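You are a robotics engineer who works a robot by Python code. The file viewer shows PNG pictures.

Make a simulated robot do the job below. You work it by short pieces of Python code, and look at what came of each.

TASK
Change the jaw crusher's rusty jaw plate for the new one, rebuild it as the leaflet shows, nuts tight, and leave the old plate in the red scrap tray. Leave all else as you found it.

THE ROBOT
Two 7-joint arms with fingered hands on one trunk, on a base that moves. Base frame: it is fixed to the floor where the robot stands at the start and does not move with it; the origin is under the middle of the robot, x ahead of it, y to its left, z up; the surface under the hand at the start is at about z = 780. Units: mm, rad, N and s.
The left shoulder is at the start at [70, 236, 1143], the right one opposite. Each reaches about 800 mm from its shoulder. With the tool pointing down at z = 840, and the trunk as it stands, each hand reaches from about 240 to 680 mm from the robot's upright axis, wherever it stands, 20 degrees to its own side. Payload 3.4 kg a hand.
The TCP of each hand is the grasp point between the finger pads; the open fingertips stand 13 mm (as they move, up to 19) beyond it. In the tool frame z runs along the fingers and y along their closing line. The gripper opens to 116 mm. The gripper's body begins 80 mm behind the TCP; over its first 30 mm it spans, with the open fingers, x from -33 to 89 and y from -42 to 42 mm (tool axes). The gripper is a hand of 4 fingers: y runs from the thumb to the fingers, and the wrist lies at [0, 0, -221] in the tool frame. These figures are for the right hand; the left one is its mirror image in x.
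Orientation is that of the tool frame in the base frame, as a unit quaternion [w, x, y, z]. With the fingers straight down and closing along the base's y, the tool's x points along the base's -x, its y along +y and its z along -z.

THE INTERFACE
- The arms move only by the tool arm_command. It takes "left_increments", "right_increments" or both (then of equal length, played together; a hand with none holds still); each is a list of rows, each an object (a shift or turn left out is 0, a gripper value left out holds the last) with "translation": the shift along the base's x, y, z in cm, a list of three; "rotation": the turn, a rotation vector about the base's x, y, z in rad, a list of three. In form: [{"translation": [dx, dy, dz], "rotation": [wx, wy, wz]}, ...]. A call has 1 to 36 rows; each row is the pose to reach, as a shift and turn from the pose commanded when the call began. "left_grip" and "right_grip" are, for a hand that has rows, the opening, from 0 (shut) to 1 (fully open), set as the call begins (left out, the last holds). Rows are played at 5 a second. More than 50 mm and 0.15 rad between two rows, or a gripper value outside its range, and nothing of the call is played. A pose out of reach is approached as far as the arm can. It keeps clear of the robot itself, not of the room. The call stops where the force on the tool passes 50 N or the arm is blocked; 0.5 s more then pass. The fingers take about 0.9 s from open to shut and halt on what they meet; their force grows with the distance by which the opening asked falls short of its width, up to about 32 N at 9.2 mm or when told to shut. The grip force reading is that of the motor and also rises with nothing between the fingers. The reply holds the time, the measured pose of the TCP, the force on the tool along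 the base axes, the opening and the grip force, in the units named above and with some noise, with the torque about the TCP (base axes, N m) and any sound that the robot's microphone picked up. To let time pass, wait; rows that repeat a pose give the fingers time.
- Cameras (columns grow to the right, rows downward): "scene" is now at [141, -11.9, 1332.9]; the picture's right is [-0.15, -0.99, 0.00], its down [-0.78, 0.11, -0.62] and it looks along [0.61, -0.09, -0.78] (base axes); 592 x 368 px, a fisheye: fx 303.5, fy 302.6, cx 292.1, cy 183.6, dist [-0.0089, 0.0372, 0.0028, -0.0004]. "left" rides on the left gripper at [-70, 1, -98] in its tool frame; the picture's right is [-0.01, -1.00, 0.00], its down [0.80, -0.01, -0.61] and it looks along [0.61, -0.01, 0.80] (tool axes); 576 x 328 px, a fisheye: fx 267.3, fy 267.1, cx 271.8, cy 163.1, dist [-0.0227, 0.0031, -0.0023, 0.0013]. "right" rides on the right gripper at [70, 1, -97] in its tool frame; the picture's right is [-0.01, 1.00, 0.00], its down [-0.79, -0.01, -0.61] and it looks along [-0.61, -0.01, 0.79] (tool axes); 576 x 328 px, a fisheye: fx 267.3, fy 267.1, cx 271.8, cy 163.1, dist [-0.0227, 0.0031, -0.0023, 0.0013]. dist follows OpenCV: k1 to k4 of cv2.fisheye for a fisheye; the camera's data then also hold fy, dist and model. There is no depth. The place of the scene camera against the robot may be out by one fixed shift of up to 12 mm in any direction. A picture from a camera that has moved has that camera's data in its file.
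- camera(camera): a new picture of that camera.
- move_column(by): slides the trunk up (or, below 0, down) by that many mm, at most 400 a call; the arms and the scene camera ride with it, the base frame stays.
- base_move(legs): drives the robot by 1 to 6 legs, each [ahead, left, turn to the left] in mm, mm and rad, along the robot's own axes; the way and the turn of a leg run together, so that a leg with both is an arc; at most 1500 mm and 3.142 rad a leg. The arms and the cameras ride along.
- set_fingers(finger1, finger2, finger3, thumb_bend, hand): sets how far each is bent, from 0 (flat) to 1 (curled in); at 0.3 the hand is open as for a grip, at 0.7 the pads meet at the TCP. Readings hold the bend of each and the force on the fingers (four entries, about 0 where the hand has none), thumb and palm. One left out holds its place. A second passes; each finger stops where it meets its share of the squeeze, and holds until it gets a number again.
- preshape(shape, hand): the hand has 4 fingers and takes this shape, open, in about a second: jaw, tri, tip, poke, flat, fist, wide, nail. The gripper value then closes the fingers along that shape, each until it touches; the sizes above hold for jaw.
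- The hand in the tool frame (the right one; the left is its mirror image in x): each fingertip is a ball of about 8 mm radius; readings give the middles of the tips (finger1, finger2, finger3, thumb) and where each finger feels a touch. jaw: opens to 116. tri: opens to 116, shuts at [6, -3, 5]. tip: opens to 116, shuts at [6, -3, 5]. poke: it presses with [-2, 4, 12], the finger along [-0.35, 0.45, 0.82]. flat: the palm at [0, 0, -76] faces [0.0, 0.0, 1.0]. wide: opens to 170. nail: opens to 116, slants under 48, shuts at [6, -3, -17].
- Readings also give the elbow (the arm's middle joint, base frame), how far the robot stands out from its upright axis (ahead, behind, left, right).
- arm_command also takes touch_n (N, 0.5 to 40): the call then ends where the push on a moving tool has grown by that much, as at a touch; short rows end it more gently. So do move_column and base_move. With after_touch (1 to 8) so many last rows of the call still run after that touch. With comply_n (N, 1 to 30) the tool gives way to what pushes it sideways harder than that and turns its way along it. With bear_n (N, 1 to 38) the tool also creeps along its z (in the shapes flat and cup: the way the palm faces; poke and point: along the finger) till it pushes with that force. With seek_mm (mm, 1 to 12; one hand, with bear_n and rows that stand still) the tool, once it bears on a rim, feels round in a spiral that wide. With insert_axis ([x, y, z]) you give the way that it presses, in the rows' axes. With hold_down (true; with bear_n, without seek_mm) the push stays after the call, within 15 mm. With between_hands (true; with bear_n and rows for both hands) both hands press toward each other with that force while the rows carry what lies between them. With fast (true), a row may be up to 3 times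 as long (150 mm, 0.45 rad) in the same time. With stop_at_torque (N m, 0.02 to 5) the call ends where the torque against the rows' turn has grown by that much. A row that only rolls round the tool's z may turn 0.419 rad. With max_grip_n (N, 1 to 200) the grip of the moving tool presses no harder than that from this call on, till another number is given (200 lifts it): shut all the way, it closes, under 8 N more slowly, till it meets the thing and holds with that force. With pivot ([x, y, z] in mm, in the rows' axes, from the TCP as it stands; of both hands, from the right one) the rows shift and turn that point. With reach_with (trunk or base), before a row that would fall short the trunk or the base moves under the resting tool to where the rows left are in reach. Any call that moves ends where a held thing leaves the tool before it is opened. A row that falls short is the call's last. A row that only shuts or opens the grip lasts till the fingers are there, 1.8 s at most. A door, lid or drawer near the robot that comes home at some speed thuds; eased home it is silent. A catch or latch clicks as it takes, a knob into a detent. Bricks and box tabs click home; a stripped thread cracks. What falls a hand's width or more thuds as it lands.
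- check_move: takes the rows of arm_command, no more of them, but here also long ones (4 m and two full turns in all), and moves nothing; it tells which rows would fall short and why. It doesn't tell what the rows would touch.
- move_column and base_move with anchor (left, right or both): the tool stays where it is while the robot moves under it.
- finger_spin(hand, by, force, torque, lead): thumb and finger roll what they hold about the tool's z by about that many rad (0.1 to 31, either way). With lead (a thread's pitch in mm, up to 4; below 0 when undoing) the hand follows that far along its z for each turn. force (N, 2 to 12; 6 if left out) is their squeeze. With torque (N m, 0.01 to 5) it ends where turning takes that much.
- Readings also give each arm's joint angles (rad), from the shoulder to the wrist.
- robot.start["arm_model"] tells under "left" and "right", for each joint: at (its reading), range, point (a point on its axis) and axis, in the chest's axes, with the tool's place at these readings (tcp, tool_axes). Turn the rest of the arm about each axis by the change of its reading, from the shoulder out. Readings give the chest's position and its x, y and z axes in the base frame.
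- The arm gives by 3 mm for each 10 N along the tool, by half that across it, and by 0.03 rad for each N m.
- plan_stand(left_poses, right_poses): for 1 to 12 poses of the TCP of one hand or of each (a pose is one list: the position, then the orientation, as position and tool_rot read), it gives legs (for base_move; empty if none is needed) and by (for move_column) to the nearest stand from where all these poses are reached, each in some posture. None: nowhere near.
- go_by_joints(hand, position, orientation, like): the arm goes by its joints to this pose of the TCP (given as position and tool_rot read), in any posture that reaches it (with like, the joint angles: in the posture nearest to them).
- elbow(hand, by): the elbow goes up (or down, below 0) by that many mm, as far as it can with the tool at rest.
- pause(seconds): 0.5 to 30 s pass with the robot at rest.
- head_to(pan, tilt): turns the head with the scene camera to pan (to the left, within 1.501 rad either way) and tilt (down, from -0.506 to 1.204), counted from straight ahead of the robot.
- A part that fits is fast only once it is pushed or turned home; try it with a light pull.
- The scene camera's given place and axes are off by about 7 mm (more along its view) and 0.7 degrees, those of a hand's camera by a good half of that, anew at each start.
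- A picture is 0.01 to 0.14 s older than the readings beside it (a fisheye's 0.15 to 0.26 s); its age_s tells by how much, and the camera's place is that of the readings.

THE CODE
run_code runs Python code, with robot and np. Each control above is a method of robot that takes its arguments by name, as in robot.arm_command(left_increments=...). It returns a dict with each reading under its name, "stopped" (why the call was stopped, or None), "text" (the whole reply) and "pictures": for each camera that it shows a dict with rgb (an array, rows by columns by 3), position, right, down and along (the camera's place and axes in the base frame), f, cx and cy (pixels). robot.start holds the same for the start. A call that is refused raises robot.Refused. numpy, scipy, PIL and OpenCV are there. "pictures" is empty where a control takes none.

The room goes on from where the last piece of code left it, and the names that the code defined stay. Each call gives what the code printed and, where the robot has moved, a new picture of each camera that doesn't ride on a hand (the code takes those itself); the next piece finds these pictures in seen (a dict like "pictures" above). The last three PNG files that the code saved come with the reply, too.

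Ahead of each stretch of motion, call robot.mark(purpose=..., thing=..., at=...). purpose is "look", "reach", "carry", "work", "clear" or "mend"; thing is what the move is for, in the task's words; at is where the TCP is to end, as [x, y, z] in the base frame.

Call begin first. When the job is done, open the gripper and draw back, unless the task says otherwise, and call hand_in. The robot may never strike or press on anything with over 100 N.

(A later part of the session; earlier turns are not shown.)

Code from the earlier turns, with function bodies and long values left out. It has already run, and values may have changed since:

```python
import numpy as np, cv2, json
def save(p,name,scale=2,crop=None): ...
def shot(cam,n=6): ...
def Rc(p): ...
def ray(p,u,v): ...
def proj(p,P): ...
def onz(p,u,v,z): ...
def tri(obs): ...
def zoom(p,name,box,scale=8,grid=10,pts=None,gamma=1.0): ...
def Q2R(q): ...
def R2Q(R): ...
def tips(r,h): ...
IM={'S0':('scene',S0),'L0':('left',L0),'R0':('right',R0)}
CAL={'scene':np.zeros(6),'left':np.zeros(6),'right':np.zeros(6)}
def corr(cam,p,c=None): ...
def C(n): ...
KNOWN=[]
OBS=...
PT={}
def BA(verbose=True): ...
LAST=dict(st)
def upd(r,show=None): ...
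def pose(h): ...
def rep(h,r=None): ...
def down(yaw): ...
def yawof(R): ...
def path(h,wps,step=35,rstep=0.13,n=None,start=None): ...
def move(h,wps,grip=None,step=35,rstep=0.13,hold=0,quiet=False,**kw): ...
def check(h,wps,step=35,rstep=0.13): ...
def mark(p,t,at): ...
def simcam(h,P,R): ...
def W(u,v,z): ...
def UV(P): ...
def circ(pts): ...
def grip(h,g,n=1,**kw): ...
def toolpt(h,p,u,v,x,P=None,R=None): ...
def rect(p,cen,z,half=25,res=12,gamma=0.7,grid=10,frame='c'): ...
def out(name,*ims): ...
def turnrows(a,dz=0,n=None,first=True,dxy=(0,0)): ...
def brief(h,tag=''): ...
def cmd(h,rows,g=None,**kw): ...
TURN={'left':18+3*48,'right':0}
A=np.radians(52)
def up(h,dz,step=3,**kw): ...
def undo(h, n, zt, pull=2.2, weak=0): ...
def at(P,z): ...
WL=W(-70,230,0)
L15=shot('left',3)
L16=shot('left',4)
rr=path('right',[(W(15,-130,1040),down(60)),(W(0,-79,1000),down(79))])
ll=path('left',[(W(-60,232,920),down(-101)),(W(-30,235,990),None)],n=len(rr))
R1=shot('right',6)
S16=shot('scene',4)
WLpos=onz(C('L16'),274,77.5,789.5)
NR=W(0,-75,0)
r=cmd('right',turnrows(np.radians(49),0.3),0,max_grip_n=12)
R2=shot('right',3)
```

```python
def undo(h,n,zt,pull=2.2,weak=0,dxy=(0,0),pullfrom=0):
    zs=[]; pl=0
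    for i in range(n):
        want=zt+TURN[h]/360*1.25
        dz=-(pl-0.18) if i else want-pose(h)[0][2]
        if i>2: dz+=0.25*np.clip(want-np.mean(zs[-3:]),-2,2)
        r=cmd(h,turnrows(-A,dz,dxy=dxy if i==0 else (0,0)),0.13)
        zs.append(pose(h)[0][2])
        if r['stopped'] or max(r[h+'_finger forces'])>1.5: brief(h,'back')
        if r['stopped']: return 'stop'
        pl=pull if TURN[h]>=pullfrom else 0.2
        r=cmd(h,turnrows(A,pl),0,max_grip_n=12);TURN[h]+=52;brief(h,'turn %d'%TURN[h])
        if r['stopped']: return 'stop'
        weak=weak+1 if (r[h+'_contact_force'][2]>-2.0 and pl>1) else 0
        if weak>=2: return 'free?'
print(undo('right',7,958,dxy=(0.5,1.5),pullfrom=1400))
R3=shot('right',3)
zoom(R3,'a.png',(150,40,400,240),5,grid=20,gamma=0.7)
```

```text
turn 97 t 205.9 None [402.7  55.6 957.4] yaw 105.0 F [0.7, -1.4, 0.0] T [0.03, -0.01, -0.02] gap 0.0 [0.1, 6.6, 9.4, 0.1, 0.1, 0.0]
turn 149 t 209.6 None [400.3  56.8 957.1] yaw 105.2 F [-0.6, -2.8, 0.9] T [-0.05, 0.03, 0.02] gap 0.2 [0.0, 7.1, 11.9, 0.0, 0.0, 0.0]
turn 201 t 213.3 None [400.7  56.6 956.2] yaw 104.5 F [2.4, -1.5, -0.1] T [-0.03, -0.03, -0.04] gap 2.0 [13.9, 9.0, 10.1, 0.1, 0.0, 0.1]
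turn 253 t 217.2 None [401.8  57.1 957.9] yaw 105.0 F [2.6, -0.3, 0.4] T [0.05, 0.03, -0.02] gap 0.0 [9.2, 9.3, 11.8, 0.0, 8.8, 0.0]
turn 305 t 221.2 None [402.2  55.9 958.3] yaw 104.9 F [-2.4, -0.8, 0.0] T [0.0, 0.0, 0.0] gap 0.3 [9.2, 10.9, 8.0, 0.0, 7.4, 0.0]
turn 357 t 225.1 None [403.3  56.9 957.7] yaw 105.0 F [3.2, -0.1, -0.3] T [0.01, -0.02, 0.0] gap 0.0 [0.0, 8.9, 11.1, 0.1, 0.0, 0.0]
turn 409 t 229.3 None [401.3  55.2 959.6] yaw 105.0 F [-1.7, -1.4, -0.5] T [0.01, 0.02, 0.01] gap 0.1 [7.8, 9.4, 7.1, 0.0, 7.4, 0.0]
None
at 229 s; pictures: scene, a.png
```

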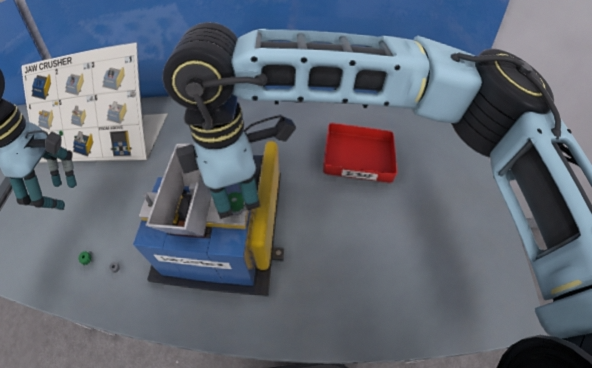

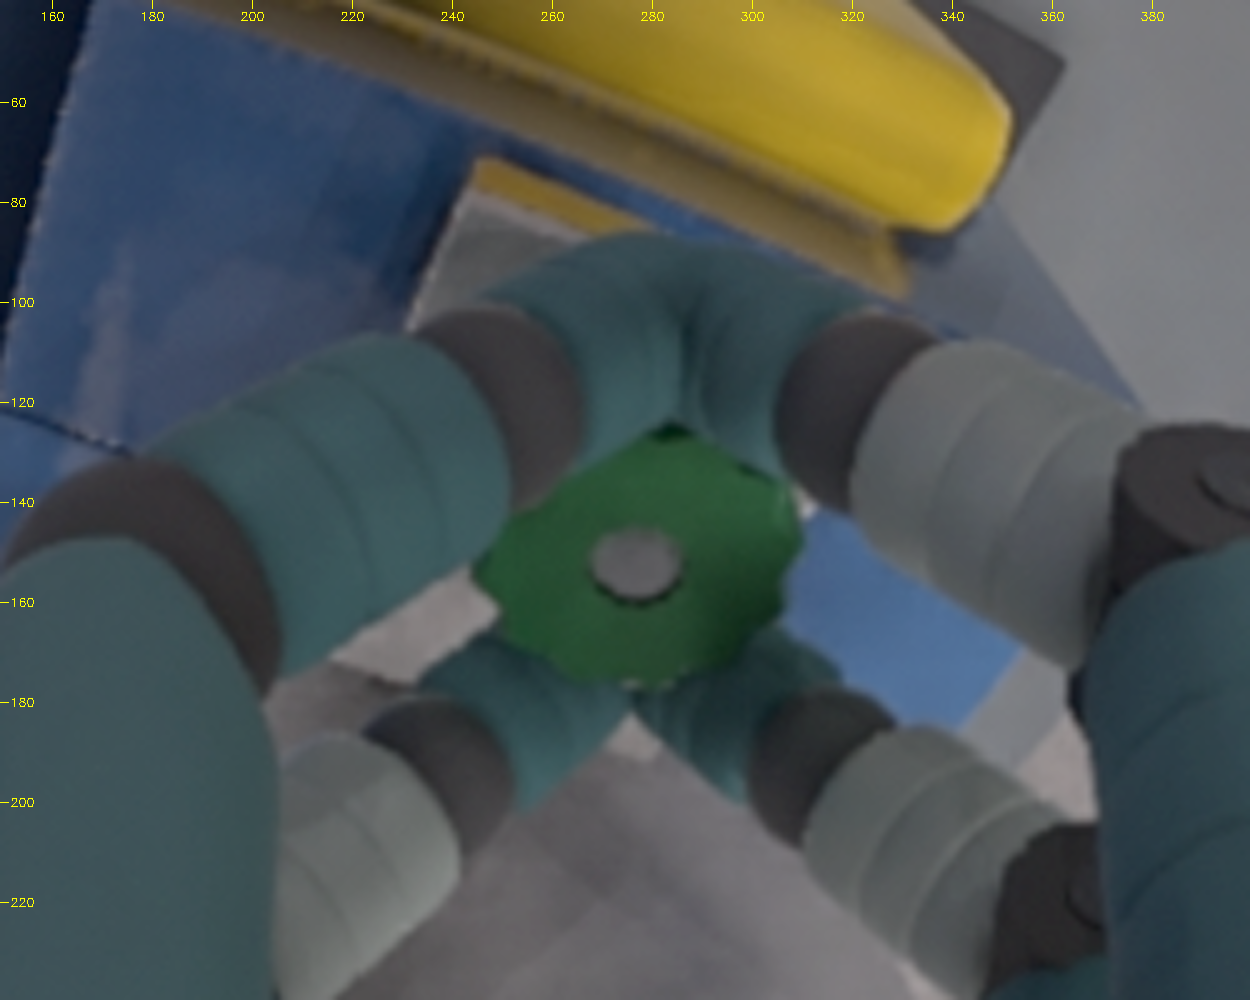

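```python
print(undo('right',27,958,pullfrom=1350))
R3=shot('right',3)
zoom(R3,'a.png',(150,40,400,240),5,grid=20,gamma=0.7)
```

```text
turn 461 t 233.2 None [401.   57.5 957.8] yaw 105.0 F [3.8, 0.5, 0.7] T [0.07, -0.02, 0.02] gap 0.0 [11.7, 10.8, 15.7, 0.1, 10.5, 0.1]
turn 513 t 237.1 None [401.8  56.6 959.2] yaw 105.1 F [-0.5, -0.1, 0.1] T [0.05, -0.01, -0.02] gap 0.1 [9.5, 10.0, 8.8, 0.0, 8.7, 0.0]
turn 565 t 241.0 None [403.   56.4 958.7] yaw 104.9 F [1.5, 1.9, -0.5] T [0.07, -0.01, -0.02] gap 0.0 [9.3, 13.0, 15.0, 0.1, 9.8, 0.1]
turn 617 t 244.9 None [401.8  57.4 959.2] yaw 105.1 F [-0.3, -1.7, 0.3] T [0.04, 0.0, -0.04] gap 0.1 [9.5, 10.8, 9.5, 0.0, 8.3, 0.0]
turn 669 t 248.8 None [401.9  57.2 959.3] yaw 104.9 F [2.3, 0.0, -0.2] T [-0.02, -0.05, 0.01] gap 0.0 [0.0, 11.0, 12.0, 0.0, 0.0, 0.0]
turn 721 t 252.5 None [402.3  56.7 960.6] yaw 105.1 F [-0.3, -1.7, 0.5] T [0.04, 0.0, -0.01] gap 0.3 [10.3, 11.4, 13.6, 0.1, 8.9, 0.0]
turn 773 t 256.5 None [402.2  57.1 959.8] yaw 104.9 F [0.5, -0.6, -0.1] T [-0.04, 0.0, -0.06] gap 0.2 [10.3, 9.6, 10.5, 0.0, 7.9, 0.1]
turn 825 t 260.6 None [402.   56.8 960.7] yaw 105.0 F [0.0, -0.8, 0.1] T [-0.01, 0.01, -0.03] gap 0.0 [0.0, 10.4, 9.4, 0.1, 0.0, 0.0]
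turn 877 t 265.0 None [402.3  56.8 960.6] yaw 104.8 F [0.2, 0.0, -0.4] T [0.01, 0.01, -0.02] gap 0.2 [7.5, 8.8, 9.5, 0.1, 7.5, 0.0]
turn 929 t 269.6 None [400.4  56.5 959.6] yaw 104.8 F [-1.0, -2.4, -0.1] T [-0.04, 0.0, -0.06] gap 0.8 [8.1, 9.3, 7.3, 0.0, 8.0, 0.0]
turn 981 t 274.4 None [401.2  56.3 962.9] yaw 104.8 F [0.0, -1.2, -2.7] T [-0.06, -0.03, -0.03] gap 0.0 [12.0, 10.2, 11.0, 0.1, 7.5, 0.0]
turn 1033 t 279.8 None [401.4  57.  960.8] yaw 104.7 F [-0.6, -0.7, -0.2] T [-0.04, 0.01, -0.05] gap 0.0 [8.8, 9.9, 7.0, 0.1, 6.9, 0.0]
turn 1085 t 284.4 None [401.8  57.1 960.6] yaw 104.8 F [3.2, -0.1, -0.1] T [-0.03, -0.03, -0.01] gap 0.0 [0.0, 8.9, 11.3, 0.1, 0.0, 0.1]
turn 1137 t 288.3 None [400.1  56.2 962.4] yaw 105.0 F [-0.2, -1.3, -0.2] T [-0.03, 0.05, -0.01] gap 0.0 [10.5, 11.0, 8.6, 0.0, 7.9, 0.0]
turn 1189 t 292.3 None [402.4  56.3 961.5] yaw 105.0 F [-0.2, -1.8, 0.6] T [0.07, -0.01, -0.02] gap 0.2 [9.3, 12.3, 13.1, 0.0, 9.6, 0.0]
turn 1241 t 296.2 None [401.2  56.7 961.5] yaw 104.8 F [-0.5, -0.6, 0.1] T [0.0, 0.01, -0.01] gap 0.0 [10.0, 11.5, 11.2, 0.1, 8.4, 0.0]
turn 1293 t 300.3 None [401.9  55.6 962.4] yaw 105.0 F [-0.4, -0.6, -0.7] T [0.01, -0.01, -0.02] gap 0.0 [10.4, 9.7, 9.8, 0.0, 7.7, 0.0]
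turn 1345 t 304.2 None [400.7  56.7 962.9] yaw 104.7 F [-0.5, 1.3, -0.2] T [-0.03, -0.01, 0.0] gap 0.1 [8.9, 11.5, 10.0, 0.1, 7.6, 0.0]
turn 1397 t 308.1 None [401.3  56.9 962.6] yaw 104.6 F [0.4, -0.6, 0.4] T [-0.02, 0.05, 0.0] gap 0.0 [11.4, 11.6, 13.0, 0.0, 8.0, 0.0]
turn 1449 t 312.1 None [401.5  56.5 964.5] yaw 104.8 F [0.3, 0.7, -3.4] T [0.01, -0.01, 0.01] gap 0.0 [0.0, 11.6, 11.2, 0.1, 0.0, 0.0]
turn 1501 t 316.0 None [401.3  56.4 963.5] yaw 105.0 F [-0.4, -1.1, -4.1] T [0.03, 0.01, -0.01] gap 0.3 [11.3, 11.7, 9.9, 0.0, 8.8, 0.1]
turn 1553 t 320.7 None [402.7  56.9 962.8] yaw 105.0 F [1.2, -2.0, -6.2] T [-0.04, -0.01, -0.01] gap 0.2 [11.8, 11.7, 12.6, 0.0, 8.9, 0.0]
turn 1605 t 325.1 None [401.2  56.2 963.5] yaw 105.0 F [-2.0, -0.1, -7.1] T [-0.01, 0.01, -0.03] gap 0.1 [9.9, 10.9, 10.4, 0.0, 8.0, 0.0]
turn 1657 t 329.4 None [402.1  57.3 965.4] yaw 104.8 F [0.1, 0.5, -0.2] T [-0.01, 0.0, 0.03] gap 0.0 [11.0, 21.8, 0.0, 0.0, 9.4, 0.1]
turn 1709 t 333.3 None [400.2  57.1 966.1] yaw 104.8 F [1.8, 1.2, -1.0] T [-0.01, -0.02, -0.04] gap 0.0 [12.1, 12.8, 10.6, 0.0, 11.2, 0.0]
free?
at 333 s; pictures: scene, a.png
```

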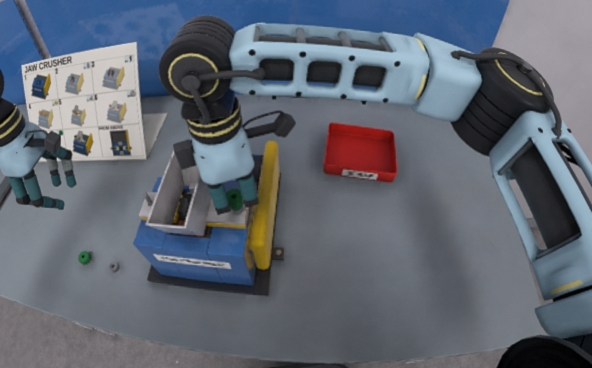

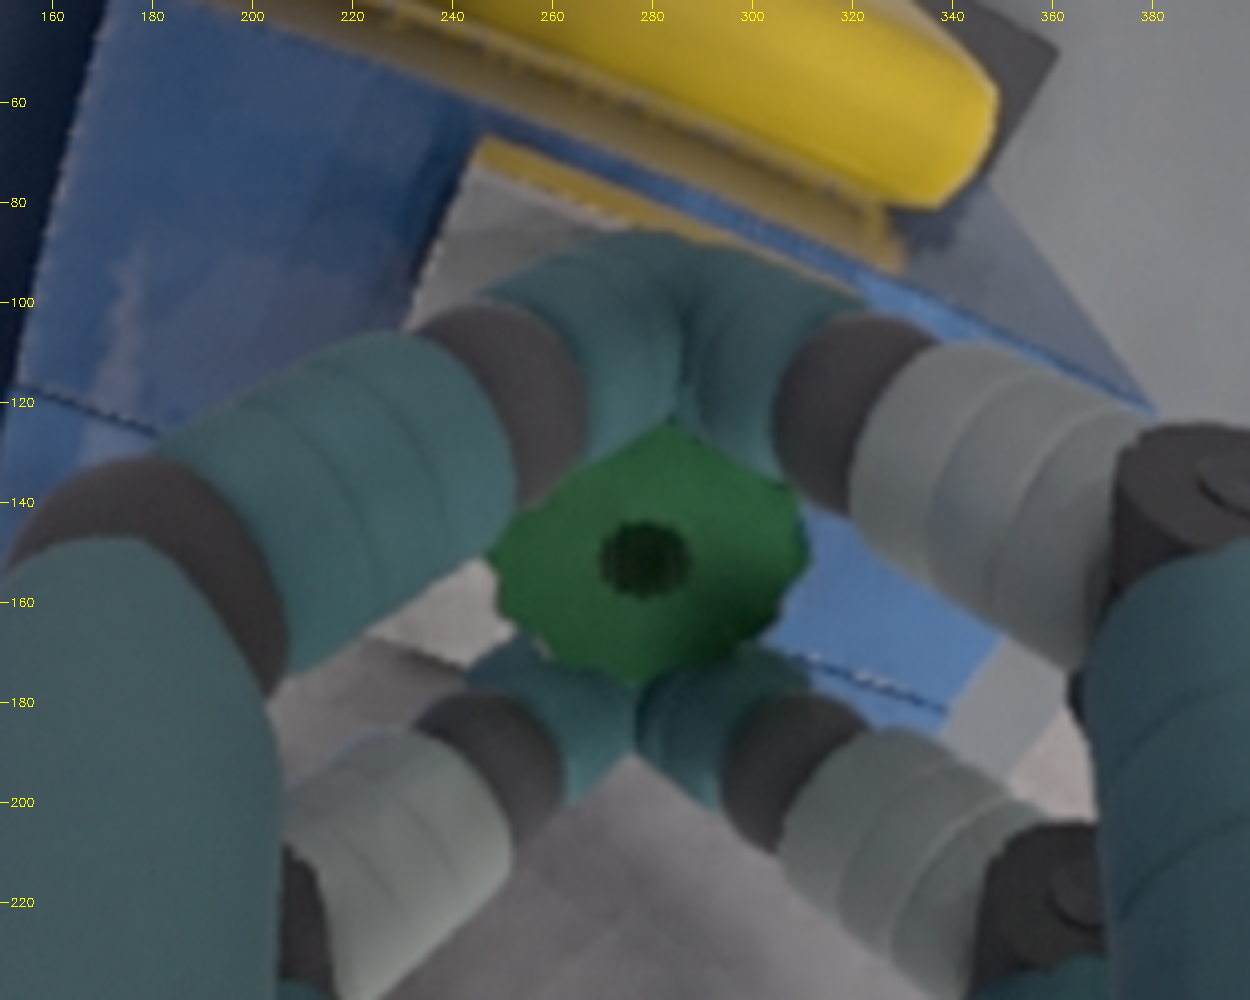

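```python
NRt=W(-60,-305,0)
mark('carry','right nut',at(NRt,794))
r=up('right',30,5,touch_n=6)
if not r['stopped']:
    move('right',[(W(-18,-175,992),down(92)),(W(-55,-290,890),down(79)),(at(NRt,802),None)])
    r=up('right',-14,2,touch_n=3)
    mark('clear','right nut',at(NRt,830))
    r=cmd('right',[{'translation':[0,0,0]},{'translation':[0,0,1.2]},{'translation':[0,0,4]}],0.26);brief('right')
    R4=shot('right',4);IM['R4']=('right',R4)
    mark('reach','right washer',W(0,-55,950))
    move('right',[(W(-48,-260,930),down(79)),(W(-12,-150,995),None),(W(0,-92,988),None)],grip=0.215)
    R5=shot('right',6);IM['R5']=('right',R5)
    zoom(R4,'a.png',(150,20,400,220),4,grid=20,gamma=0.7)
    zoom(R5,'b.png',(200,60,360,200),8,grid=10,gamma=0.8,pts=[proj(C('R5'),W(0,-74,z)) for z in (945,962.3)])
```

```text
up t 335.1 None [402.3  57.1 996.7] yaw 104.7 F [0.3, 0.2, -0.5] T [0.0, -0.02, -0.01] gap 0.0 [0.0, 16.2, 0.0, 0.1, 0.1, 0.1]
right t 338.3 stop None pos [ 299.1 -158.6  801.6] yaw 79.1 z [0.005, 0.004, -1.0] F [0.0, 0.6, 0.0] T [-0.01, -0.02, 0.01] gap 0.0 gf 8.7 [0.0, 0.1, 0.0, 0.1, 0.0, 0.0] q [1.347, 1.011, -1.782, 2.414, -1.96, 1.395, 1.641]
   > right joints allow a turn about the tool's z of: [1.396, -4.712]
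up t 340.0 stopped in row 6 (right hand): the force on the tool changed by as much as was asked; the commanded pose now lies on the row's line, as far along as the tool got [ 299.1 -159.2  795.9] yaw 79.1 F [1.4, 0.3, 1.8] T [0.03, -0.01, -0.01] gap 0.0 [0.0, 0.0, 0.0, 0.0, 0.0, 0.0]
 t 341.9 None [ 299.  -158.3  836. ] yaw 79.1 F [-0.4, -0.7, -0.4] T [-0.03, 0.02, 0.02] gap 18.8 [0.0, 0.0, 4.5, 0.0, 4.4, 0.1]
right t 344.3 stop None pos [399.6  41.9 987.6] yaw 79.1 z [-0.007, -0.001, -1.0] F [0.6, -0.6, 0.4] T [0.02, -0.01, 0.0] gap 26.2 gf 0.1 [0.0, 0.1, 6.4, 0.0, 6.2, 0.0] q [1.707, 0.18, -1.464, 1.642, -1.424, 1.689, 1.67]
   > right joints allow a turn about the tool's z of: [1.396, -4.538]
at 345 s; pictures: scene, a.png, b.png
```

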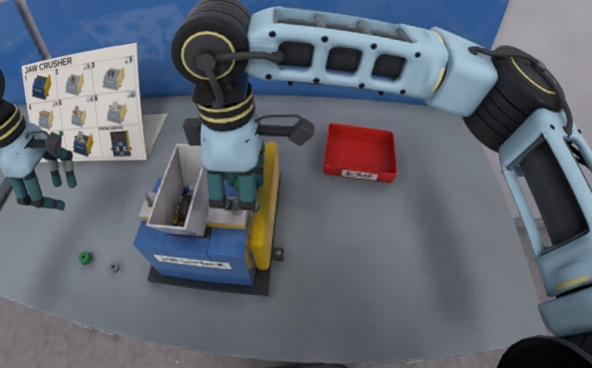

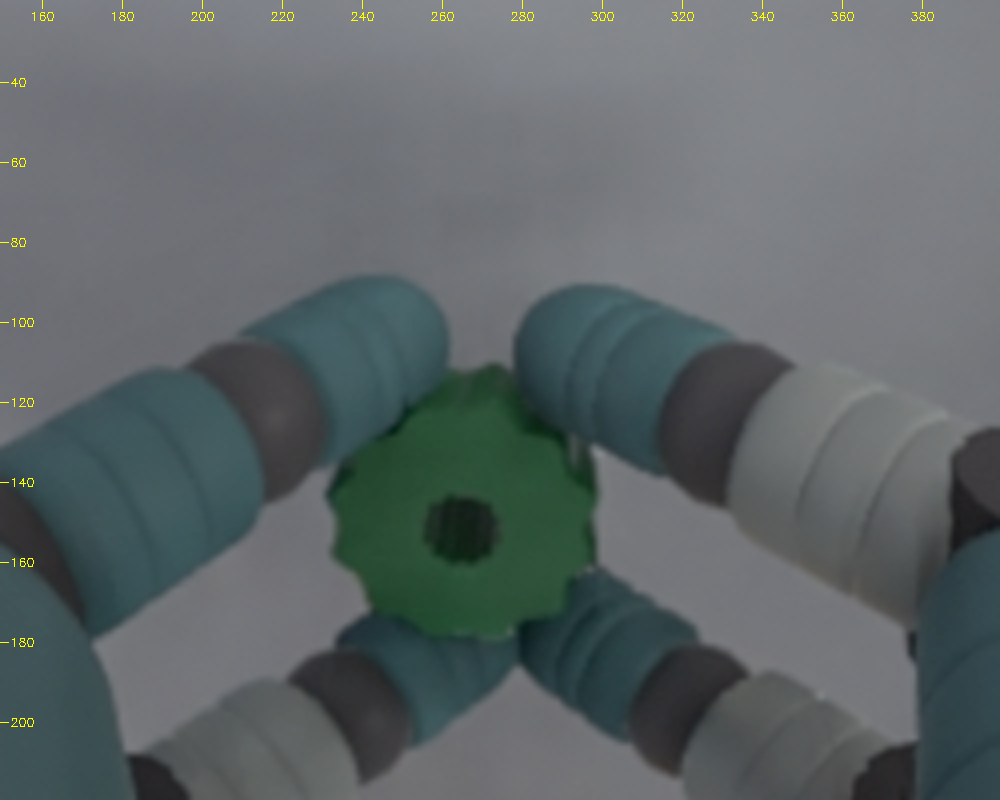

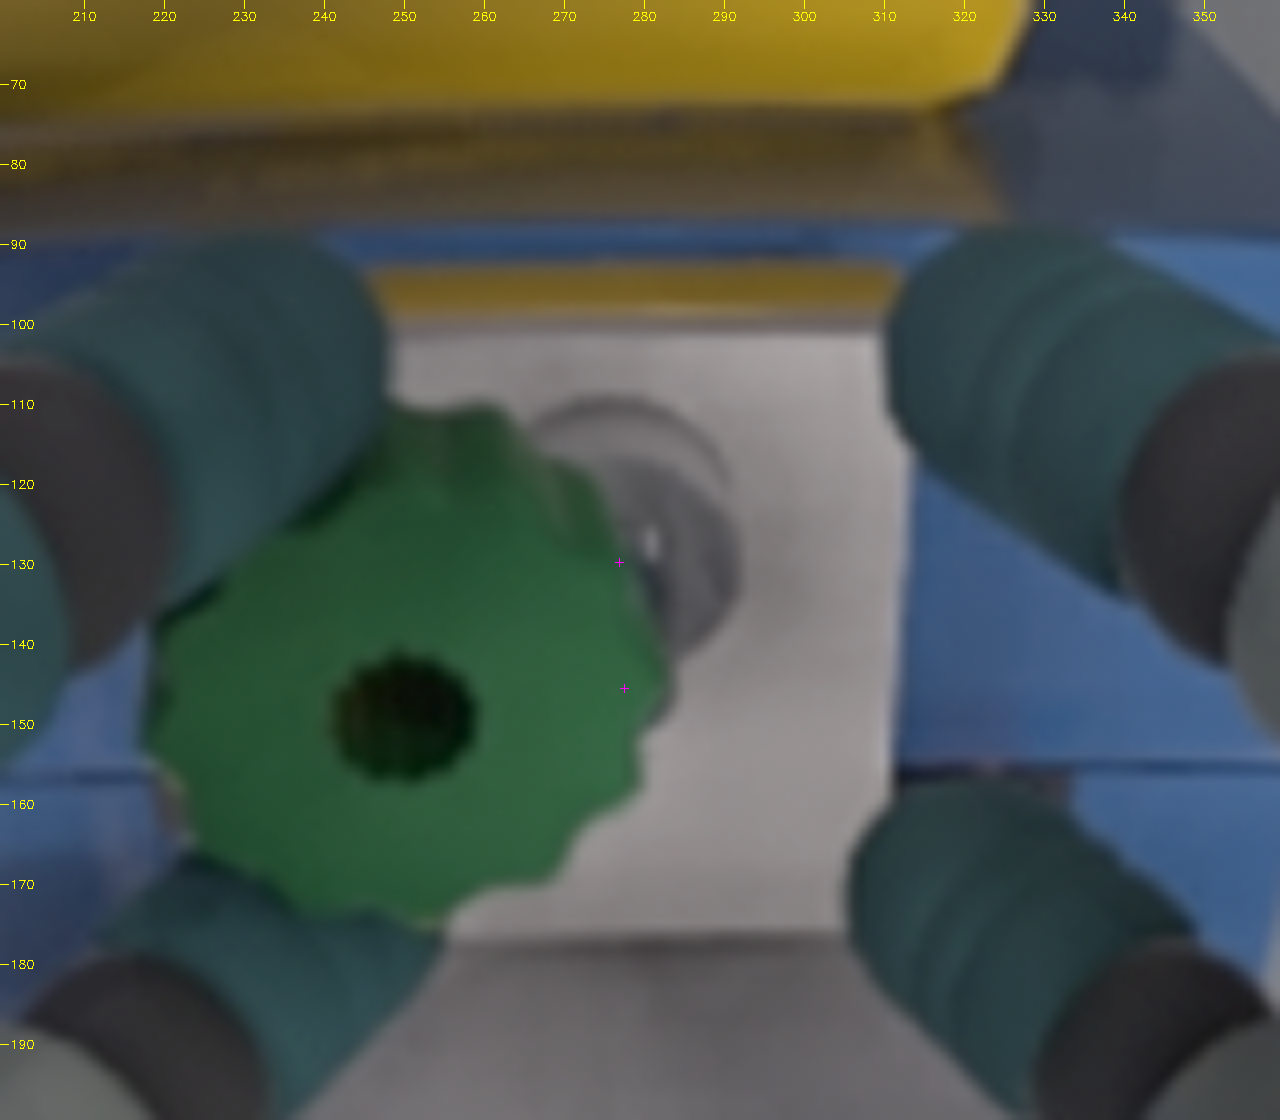

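```python
mark('mend','right nut',at(NRt,795))
move('right',[(W(-18,-180,985),down(79)),(W(-55,-290,890),down(79)),(at(NRt,803),None)],step=28)
r=up('right',-14,2,touch_n=3);print(r['right_fingertips'],r['right_bend'])
if r['stopped'] and max(r['right_finger forces'])>1:
    r=upd(robot.set_fingers(hand='right',thumb_bend=0.42));brief('right');print(r['right_fingertips'],r['right_bend'])
R4=shot('right',3)
zoom(R4,'a.png',(130,20,420,240),4,grid=20,gamma=0.7)
```

```text
right t 347.6 stop None pos [ 295.7 -162.1  802.5] yaw 79.0 z [0.003, -0.0, -1.0] F [-0.9, 0.5, 0.2] T [-0.02, 0.04, 0.03] gap 25.1 gf 0.1 [0.0, 0.0, 4.5, 0.1, 4.4, 0.1] q [1.328, 1.023, -1.756, 2.428, -1.958, 1.415, 1.639]
   > right joints allow a turn about the tool's z of: [1.396, -4.712]
up t 349.5 stopped in row 7 (right hand): the force on the tool changed by as much as was asked; the commanded pose now lies on the row's line, as far along as the tool got [ 297.  -162.3  794.4] yaw 79.1 F [-0.5, 0.7, 3.4] T [-0.01, -0.04, -0.01] gap 23.8 [0.1, 0.1, 5.3, 0.0, 3.9, 0.1]
[[19.0, 20.2, 5.0], [-19.8, 21.8, 4.8], [-19.3, -19.5, 4.8], [19.0, -20.8, 5.1]] [0.62, 0.61, 0.61, 0.62]
 t 350.9 None [ 297.4 -162.2  794.4] yaw 79.1 F [-0.2, 0.1, 0.5] T [0.0, -0.02, -0.04] gap 56.4 [0.0, 0.0, 0.1, 0.0, 0.0, 0.1]
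[[19.0, 20.2, 5.0], [-19.8, 21.8, 4.8], [-18.3, -19.5, 4.3], [18.8, -50.9, 4.6]] [0.62, 0.61, 0.62, 0.41]
at 351 s; pictures: scene, a.png
```

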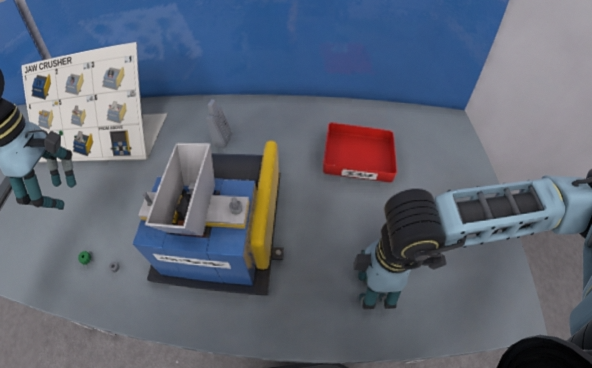

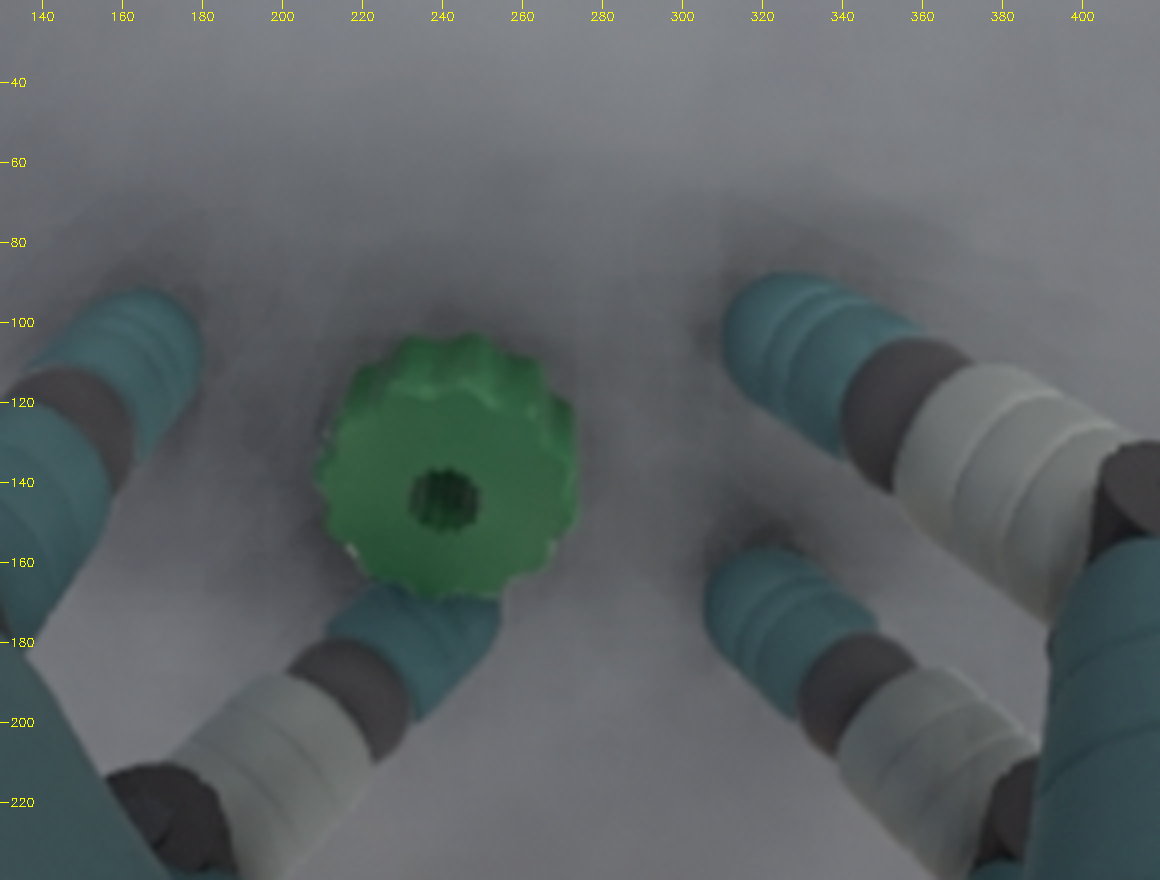

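```python
mark('clear','right nut',at(NRt,835))
r=cmd('right',[{'translation':[0,0.1,0.6]},{'translation':[0,0.2,2]},{'translation':[0,0.2,4]}]);brief('right')
R4=shot('right',4);IM['R4']=('right',R4)
zoom(R4,'a.png',(150,20,400,220),4,grid=20,gamma=0.7)
if max(r['right_finger forces'])<1:
    mark('reach','right washer',W(0,-93,950))
    move('right',[(W(-48,-260,930),down(79)),(W(-12,-150,995),None),(W(0,-93,985),None)],grip=0.215)
    R5=shot('right',6);IM['R5']=('right',R5)
    zoom(R5,'b.png',(200,60,360,200),8,grid=10,gamma=0.8,pts=[proj(C('R5'),W(0,-74,z)) for z in (945,962.3)])
print(tri([(C('S0'),258,249),(C('R1'),323,42)]))
```

```text
t 352.1 None [ 296.2 -159.9  834.3] yaw 79.1 F [-0.7, -0.7, -0.8] T [-0.02, 0.0, -0.01] gap 54.3 [0.0, 0.0, 0.0, 0.0, 0.0, 0.1]
right t 354.5 stop None pos [398.2  37.3 986.1] yaw 79.1 z [0.001, -0.007, -1.0] F [-0.5, 0.2, -0.8] T [-0.01, 0.01, 0.0] gap 24.7 gf 0.1 [0.1, 0.0, 0.1, 0.0, 0.0, 0.1] q [1.679, 0.192, -1.442, 1.667, -1.454, 1.712, 1.681]
   > right joints allow a turn about the tool's z of: [2.094, -4.538]
(array([360.2,  32.3, 892.3]), [0.4, 0.4])
at 355 s; pictures: scene, a.png, b.png
```

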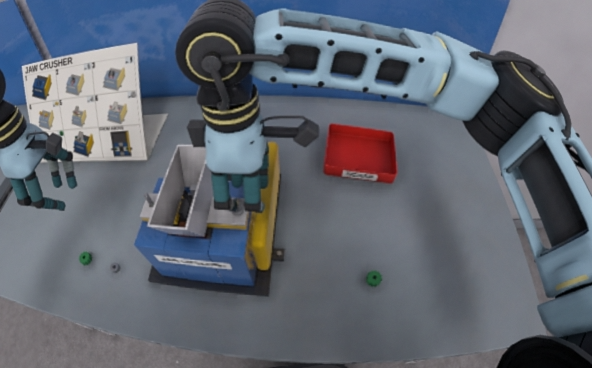

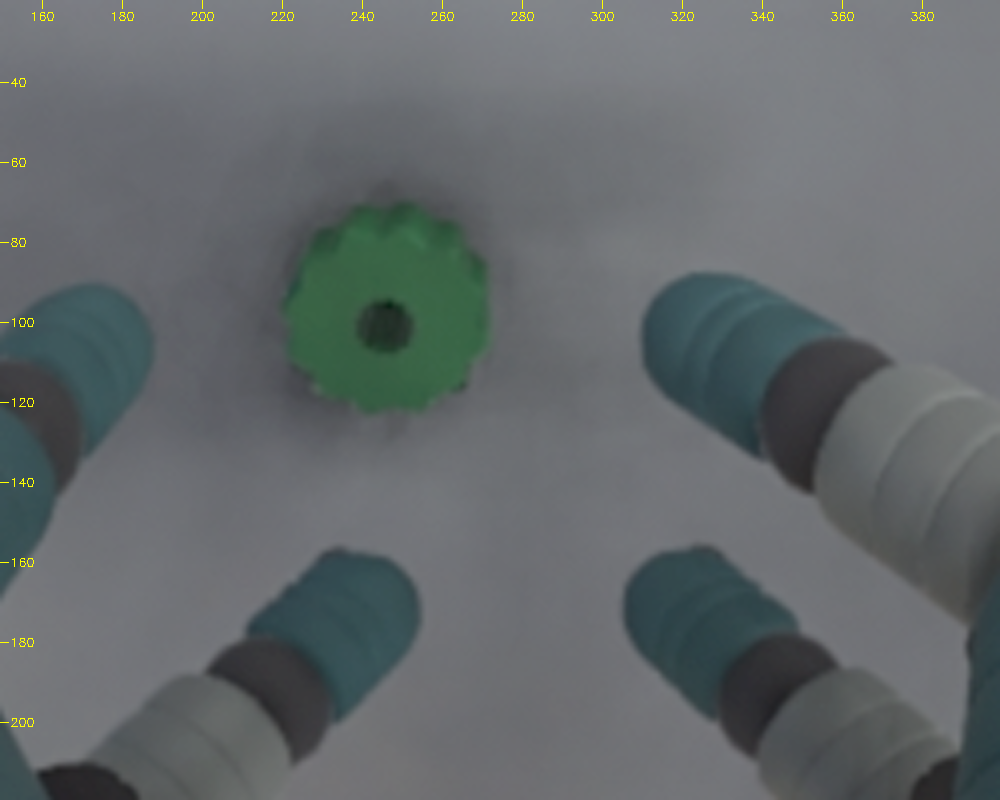

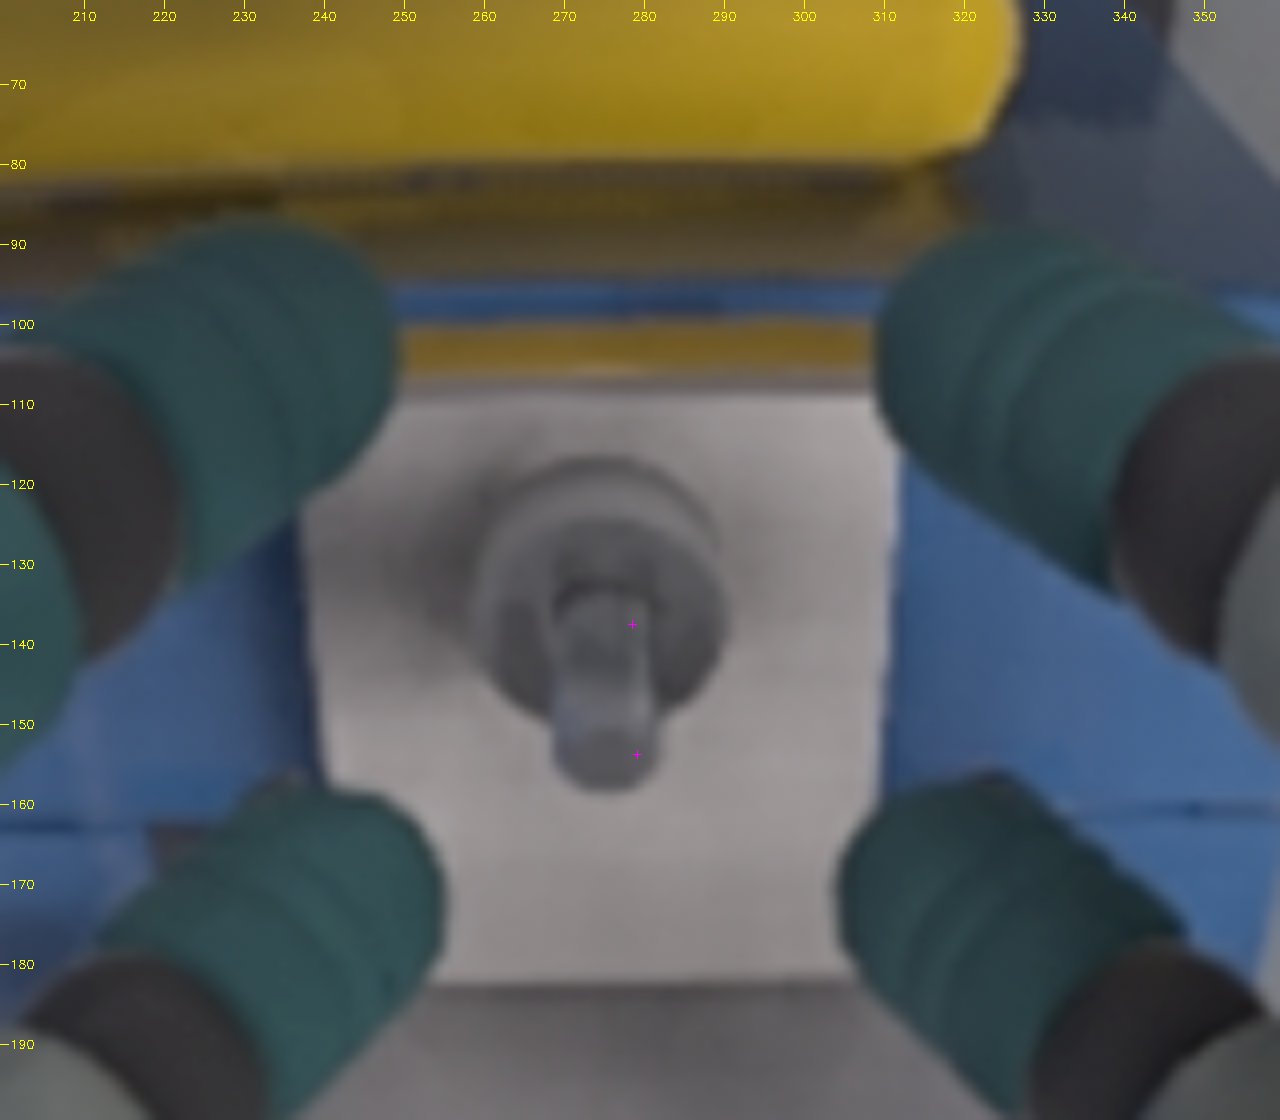

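```python
def hc(h,p):
    c=simcam(h,*pose(h)); c['rgb']=p['rgb']; return c
c=hc('right',R5);print(c['position'],C('R5')['position'],c['along']*100,C('R5')['along']*100)
NRpos=onz(C('R4'),245.7,101,796);print('nut R',NRpos)
w=onz(c,274.7,137.2,945);s_=onz(c,275.5,154.5,962.5);print(UV(w),UV(s_),UV(pose('right')[0]))
print(proj(c,tips(LAST,'right')))
```

```text
[ 388.5  -27.8 1086.1] [ 389.1  -28.4 1084.2] [ 12.   59.2 -79.7] [ 11.8  59.2 -79.7]
nut R [ 313.2 -168.   796. ]
[  1.8 -72.7 945. ] [  1.5 -71.9 962.5] [  0.1 -93.7 986.1]
[[325.8 102.2]
 [318.9 171.8]
 [240.2 171.2]
 [230.6 103.4]]
at 355 s; pictures: none, as the robot has not moved
```

```python
def D(u,v,z=0): return W(u,v,z)-W(0,0,0)
def rel(h,pts,g=None,**kw):
    r=cmd(h,[{'translation':(np.array(p)/10).tolist()} for p in pts],g,**kw);brief(h);return r
mark('reach','right washer',W(1,-92,950))
rel('right',[D(1,1.2,-12),D(1.4,1.7,-24),D(1.4,1.7,-30)])
r=up('right',-10,1.5,touch_n=2);print(r['right_fingertips'],r.get('right_touch'))
R6=shot('right',3)
zoom(R6,'a.png',(200,80,360,220),7,grid=10,gamma=0.8,pts=proj(hc('right',R6),tips(LAST,'right')))
```

```text
t 356.2 None [400.2  39.2 955.7] yaw 79.1 F [-0.4, 1.0, 0.9] T [0.0, 0.01, 0.02] gap 24.7 [0.0, 0.0, 0.1, 0.1, 0.0, 0.1]
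up t 358.0 stopped in row 7 (right hand): the force on the tool changed by as much as was asked; the commanded pose now lies on the row's line, as far along as the tool got [400.1  38.6 948.5] yaw 79.1 F [0.6, 0.1, 1.0] T [0.04, -0.02, -0.01] gap 24.4 [0.0, 0.5, 0.4, 0.1, 0.1, 0.0]
[[19.0, 20.2, 5.0], [-19.4, 19.8, 4.9], [-19.0, -20.1, 5.3], [19.0, -20.8, 4.5]] [None, [-19.4, 22.1, 14.2], [-18.7, -22.3, 13.8], None]
at 358 s; pictures: scene, a.png
```

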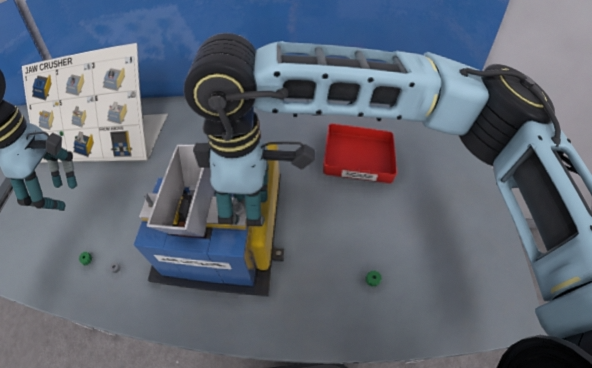

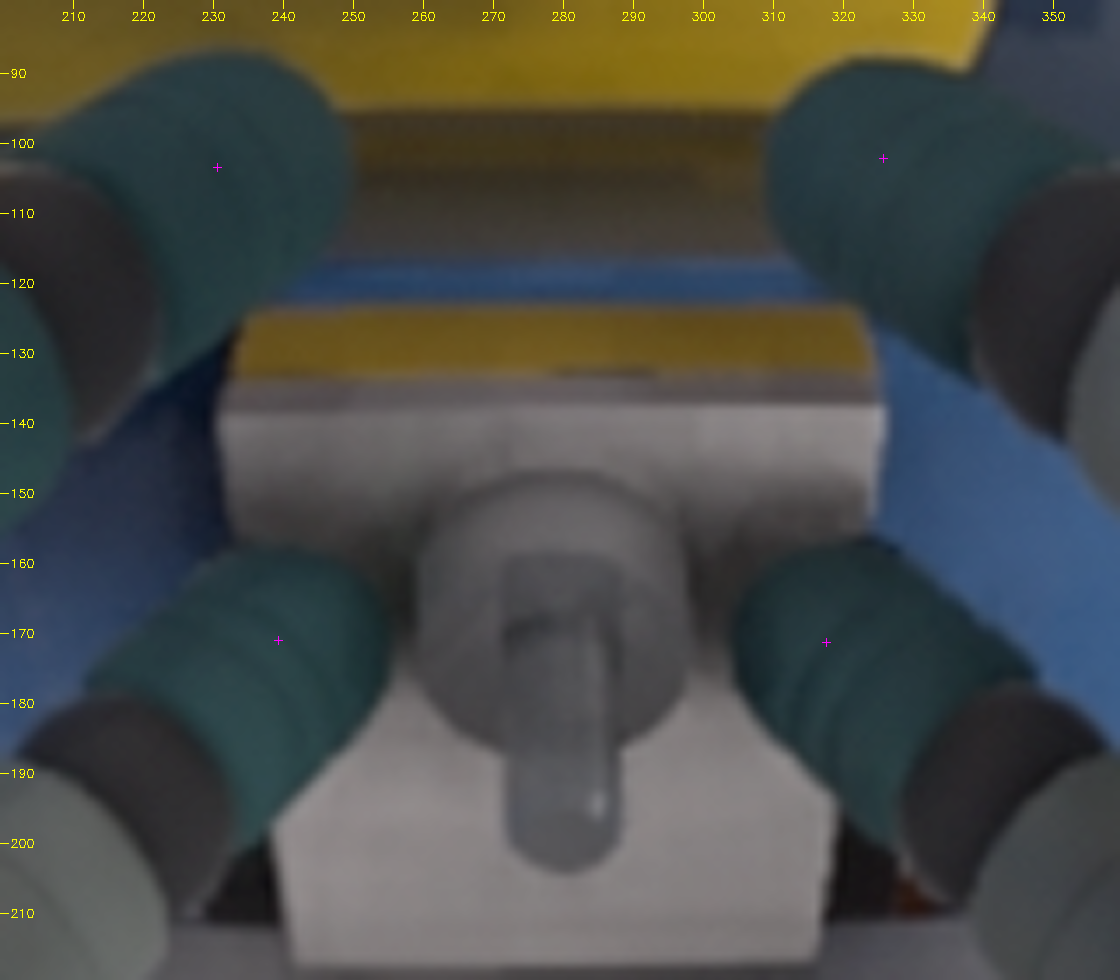

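```python
WR=W(-60,-235,0)
mark('carry','right washer',at(WR,794))
r=rel('right',[[0,0,0]]*3,0.08,max_grip_n=8);print(r['right_fingertips'],r.get('right_touch'))
if min(r['right_finger forces'][1:3])>1:
    r=rel('right',[[0,0,z] for z in (2,5,9,14,20,27,34)]);print(r['right_fingertips'],r.get('right_touch'))
R6=shot('right',3)
zoom(R6,'a.png',(200,80,360,220),7,grid=10,gamma=0.8)
```

```text
t 359.2 None [400.   38.1 948.2] yaw 79.1 F [-0.1, -0.4, 1.1] T [0.02, 0.02, 0.02] gap 14.6 [0.0, 7.3, 7.2, 0.0, 0.0, 0.0]
[[18.6, 5.9, 1.4], [-19.3, 15.1, 3.9], [-18.6, -14.7, 3.7], [18.8, -7.6, 2.6]] [None, [-18.2, 11.4, 4.5], [-19.4, -10.3, 5.6], None]
 t 361.2 None [401.   37.8 982.4] yaw 79.1 F [0.5, -0.1, -1.0] T [-0.03, 0.01, 0.02] gap 14.2 [0.0, 7.0, 6.9, 0.0, 0.0, 0.0]
[[18.6, 5.9, 1.4], [-19.3, 15.1, 3.9], [-18.6, -14.7, 3.7], [18.8, -7.6, 2.6]] [None, [-17.9, 9.9, 3.9], [-19.6, -9.6, 4.1], None]
at 361 s; pictures: scene, a.png
```

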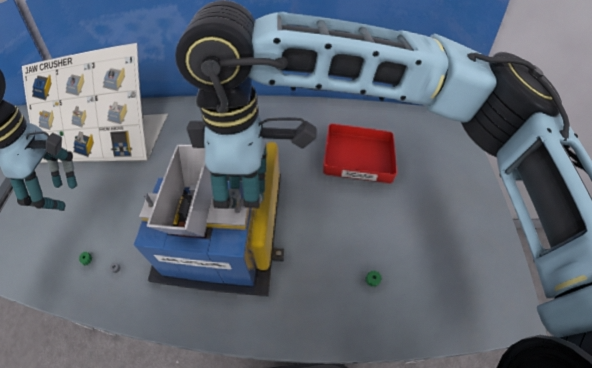

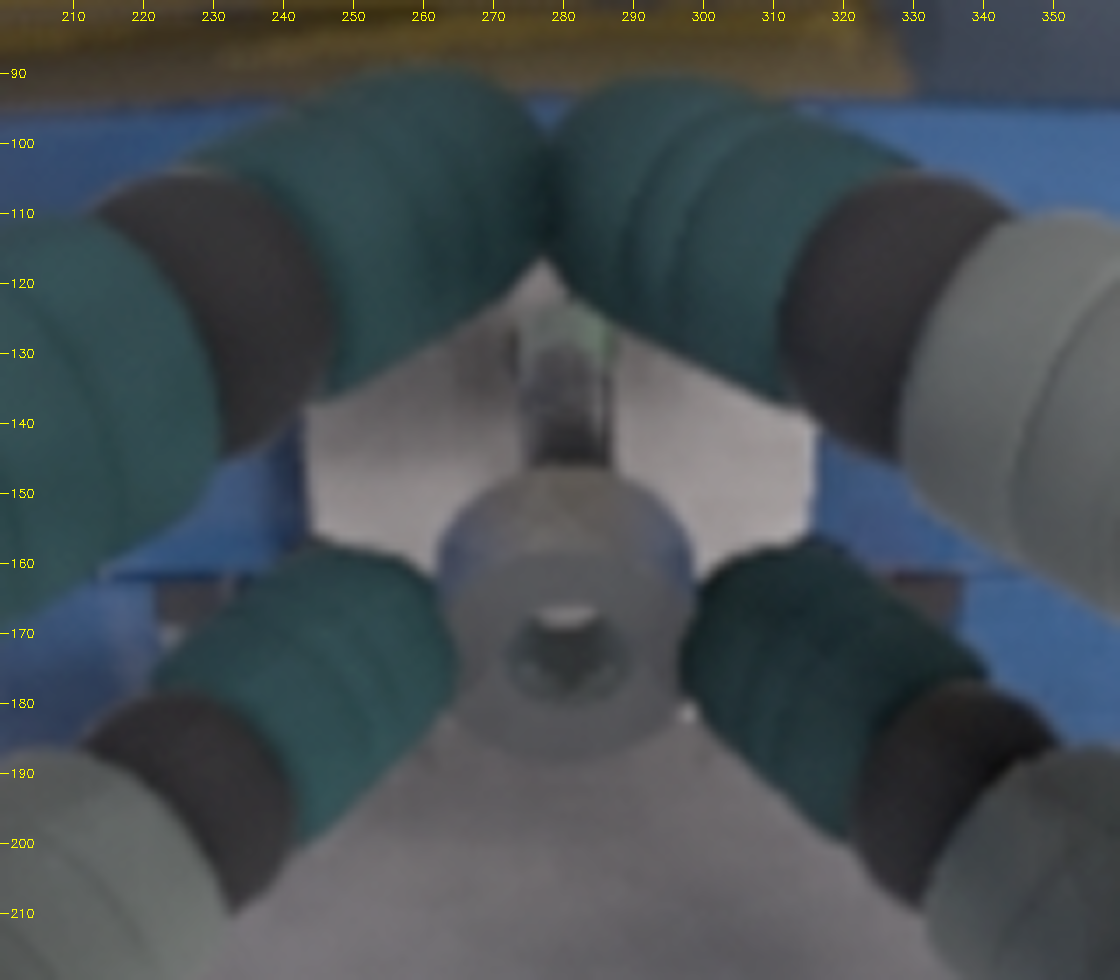

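```python
print('wall foot',UV(onz(C('R5'),275,182.7,935.5)),'flange edge',UV(onz(C('R5'),275,109,935.5)))
move('right',[(W(-15,-165,975),down(79)),(W(-52,-226,890),None),(at(WR,802),None)],step=30)
r=up('right',-12,1.5,touch_n=2);print(r.get('right_touch'))
mark('clear','right washer',at(WR,835))
r=rel('right',[[0,0,0],[0,0,12],[0,0,40]],0.24)
R7=shot('right',4);IM['R7']=('right',R7)
zoom(R7,'a.png',(170,20,400,220),4,grid=20,gamma=0.7)
check('right',[(W(-40,-200,960),down(50)),(W(-10,-90,1050),down(10)),(W(0,0,1035),down(-11)),(W(0,0,988),None),(W(0,0,1040),None),(W(10,-250,1040),None),(W(30,-490,900),None),(W(30,-490,835),None)],step=45)
```

```text
wall foot [  2.1 -28.9 935.5] flange edge [  2.  -88.8 935.5]
right t 363.7 stop None pos [313.5 -88.8 802.5] yaw 78.7 z [-0.004, -0.001, -1.0] F [0.6, -0.2, -0.1] T [0.01, -0.02, 0.0] gap 14.2 gf 7.2 [0.0, 6.1, 6.2, 0.0, 0.1, 0.0] q [1.328, 0.698, -1.731, 2.253, -1.916, 1.447, 1.789]
   > right joints allow a turn about the tool's z of: [1.222, -4.887]
up t 365.9 stopped in row 8 (right hand): the force on the tool changed by as much as was asked; the commanded pose now lies on the row's line, as far along as the tool got [312.1 -89.6 793.1] yaw 78.7 F [0.5, 0.1, 0.1] T [-0.01, -0.04, 0.01] gap 14.2 [0.0, 7.1, 7.7, 0.1, 0.0, 0.1]
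[None, [-17.6, 11.0, 5.1], [-19.9, -9.8, 5.0], None]
 t 367.5 None [311.4 -89.5 833.6] yaw 78.7 F [0.3, 0.4, 0.2] T [0.02, 0.01, 0.01] gap 27.9 [0.0, 0.0, 0.0, 0.1, 0.1, 0.0]
every row is in reach
right fingertips at the last pose, as now bent (base frame): [[338.0, -331.0, 830.0], [375.0, -339.0, 830.0], [367.0, -382.0, 830.0], [329.0, -375.0, 830.0]]
at 367 s; pictures: scene, a.png
```

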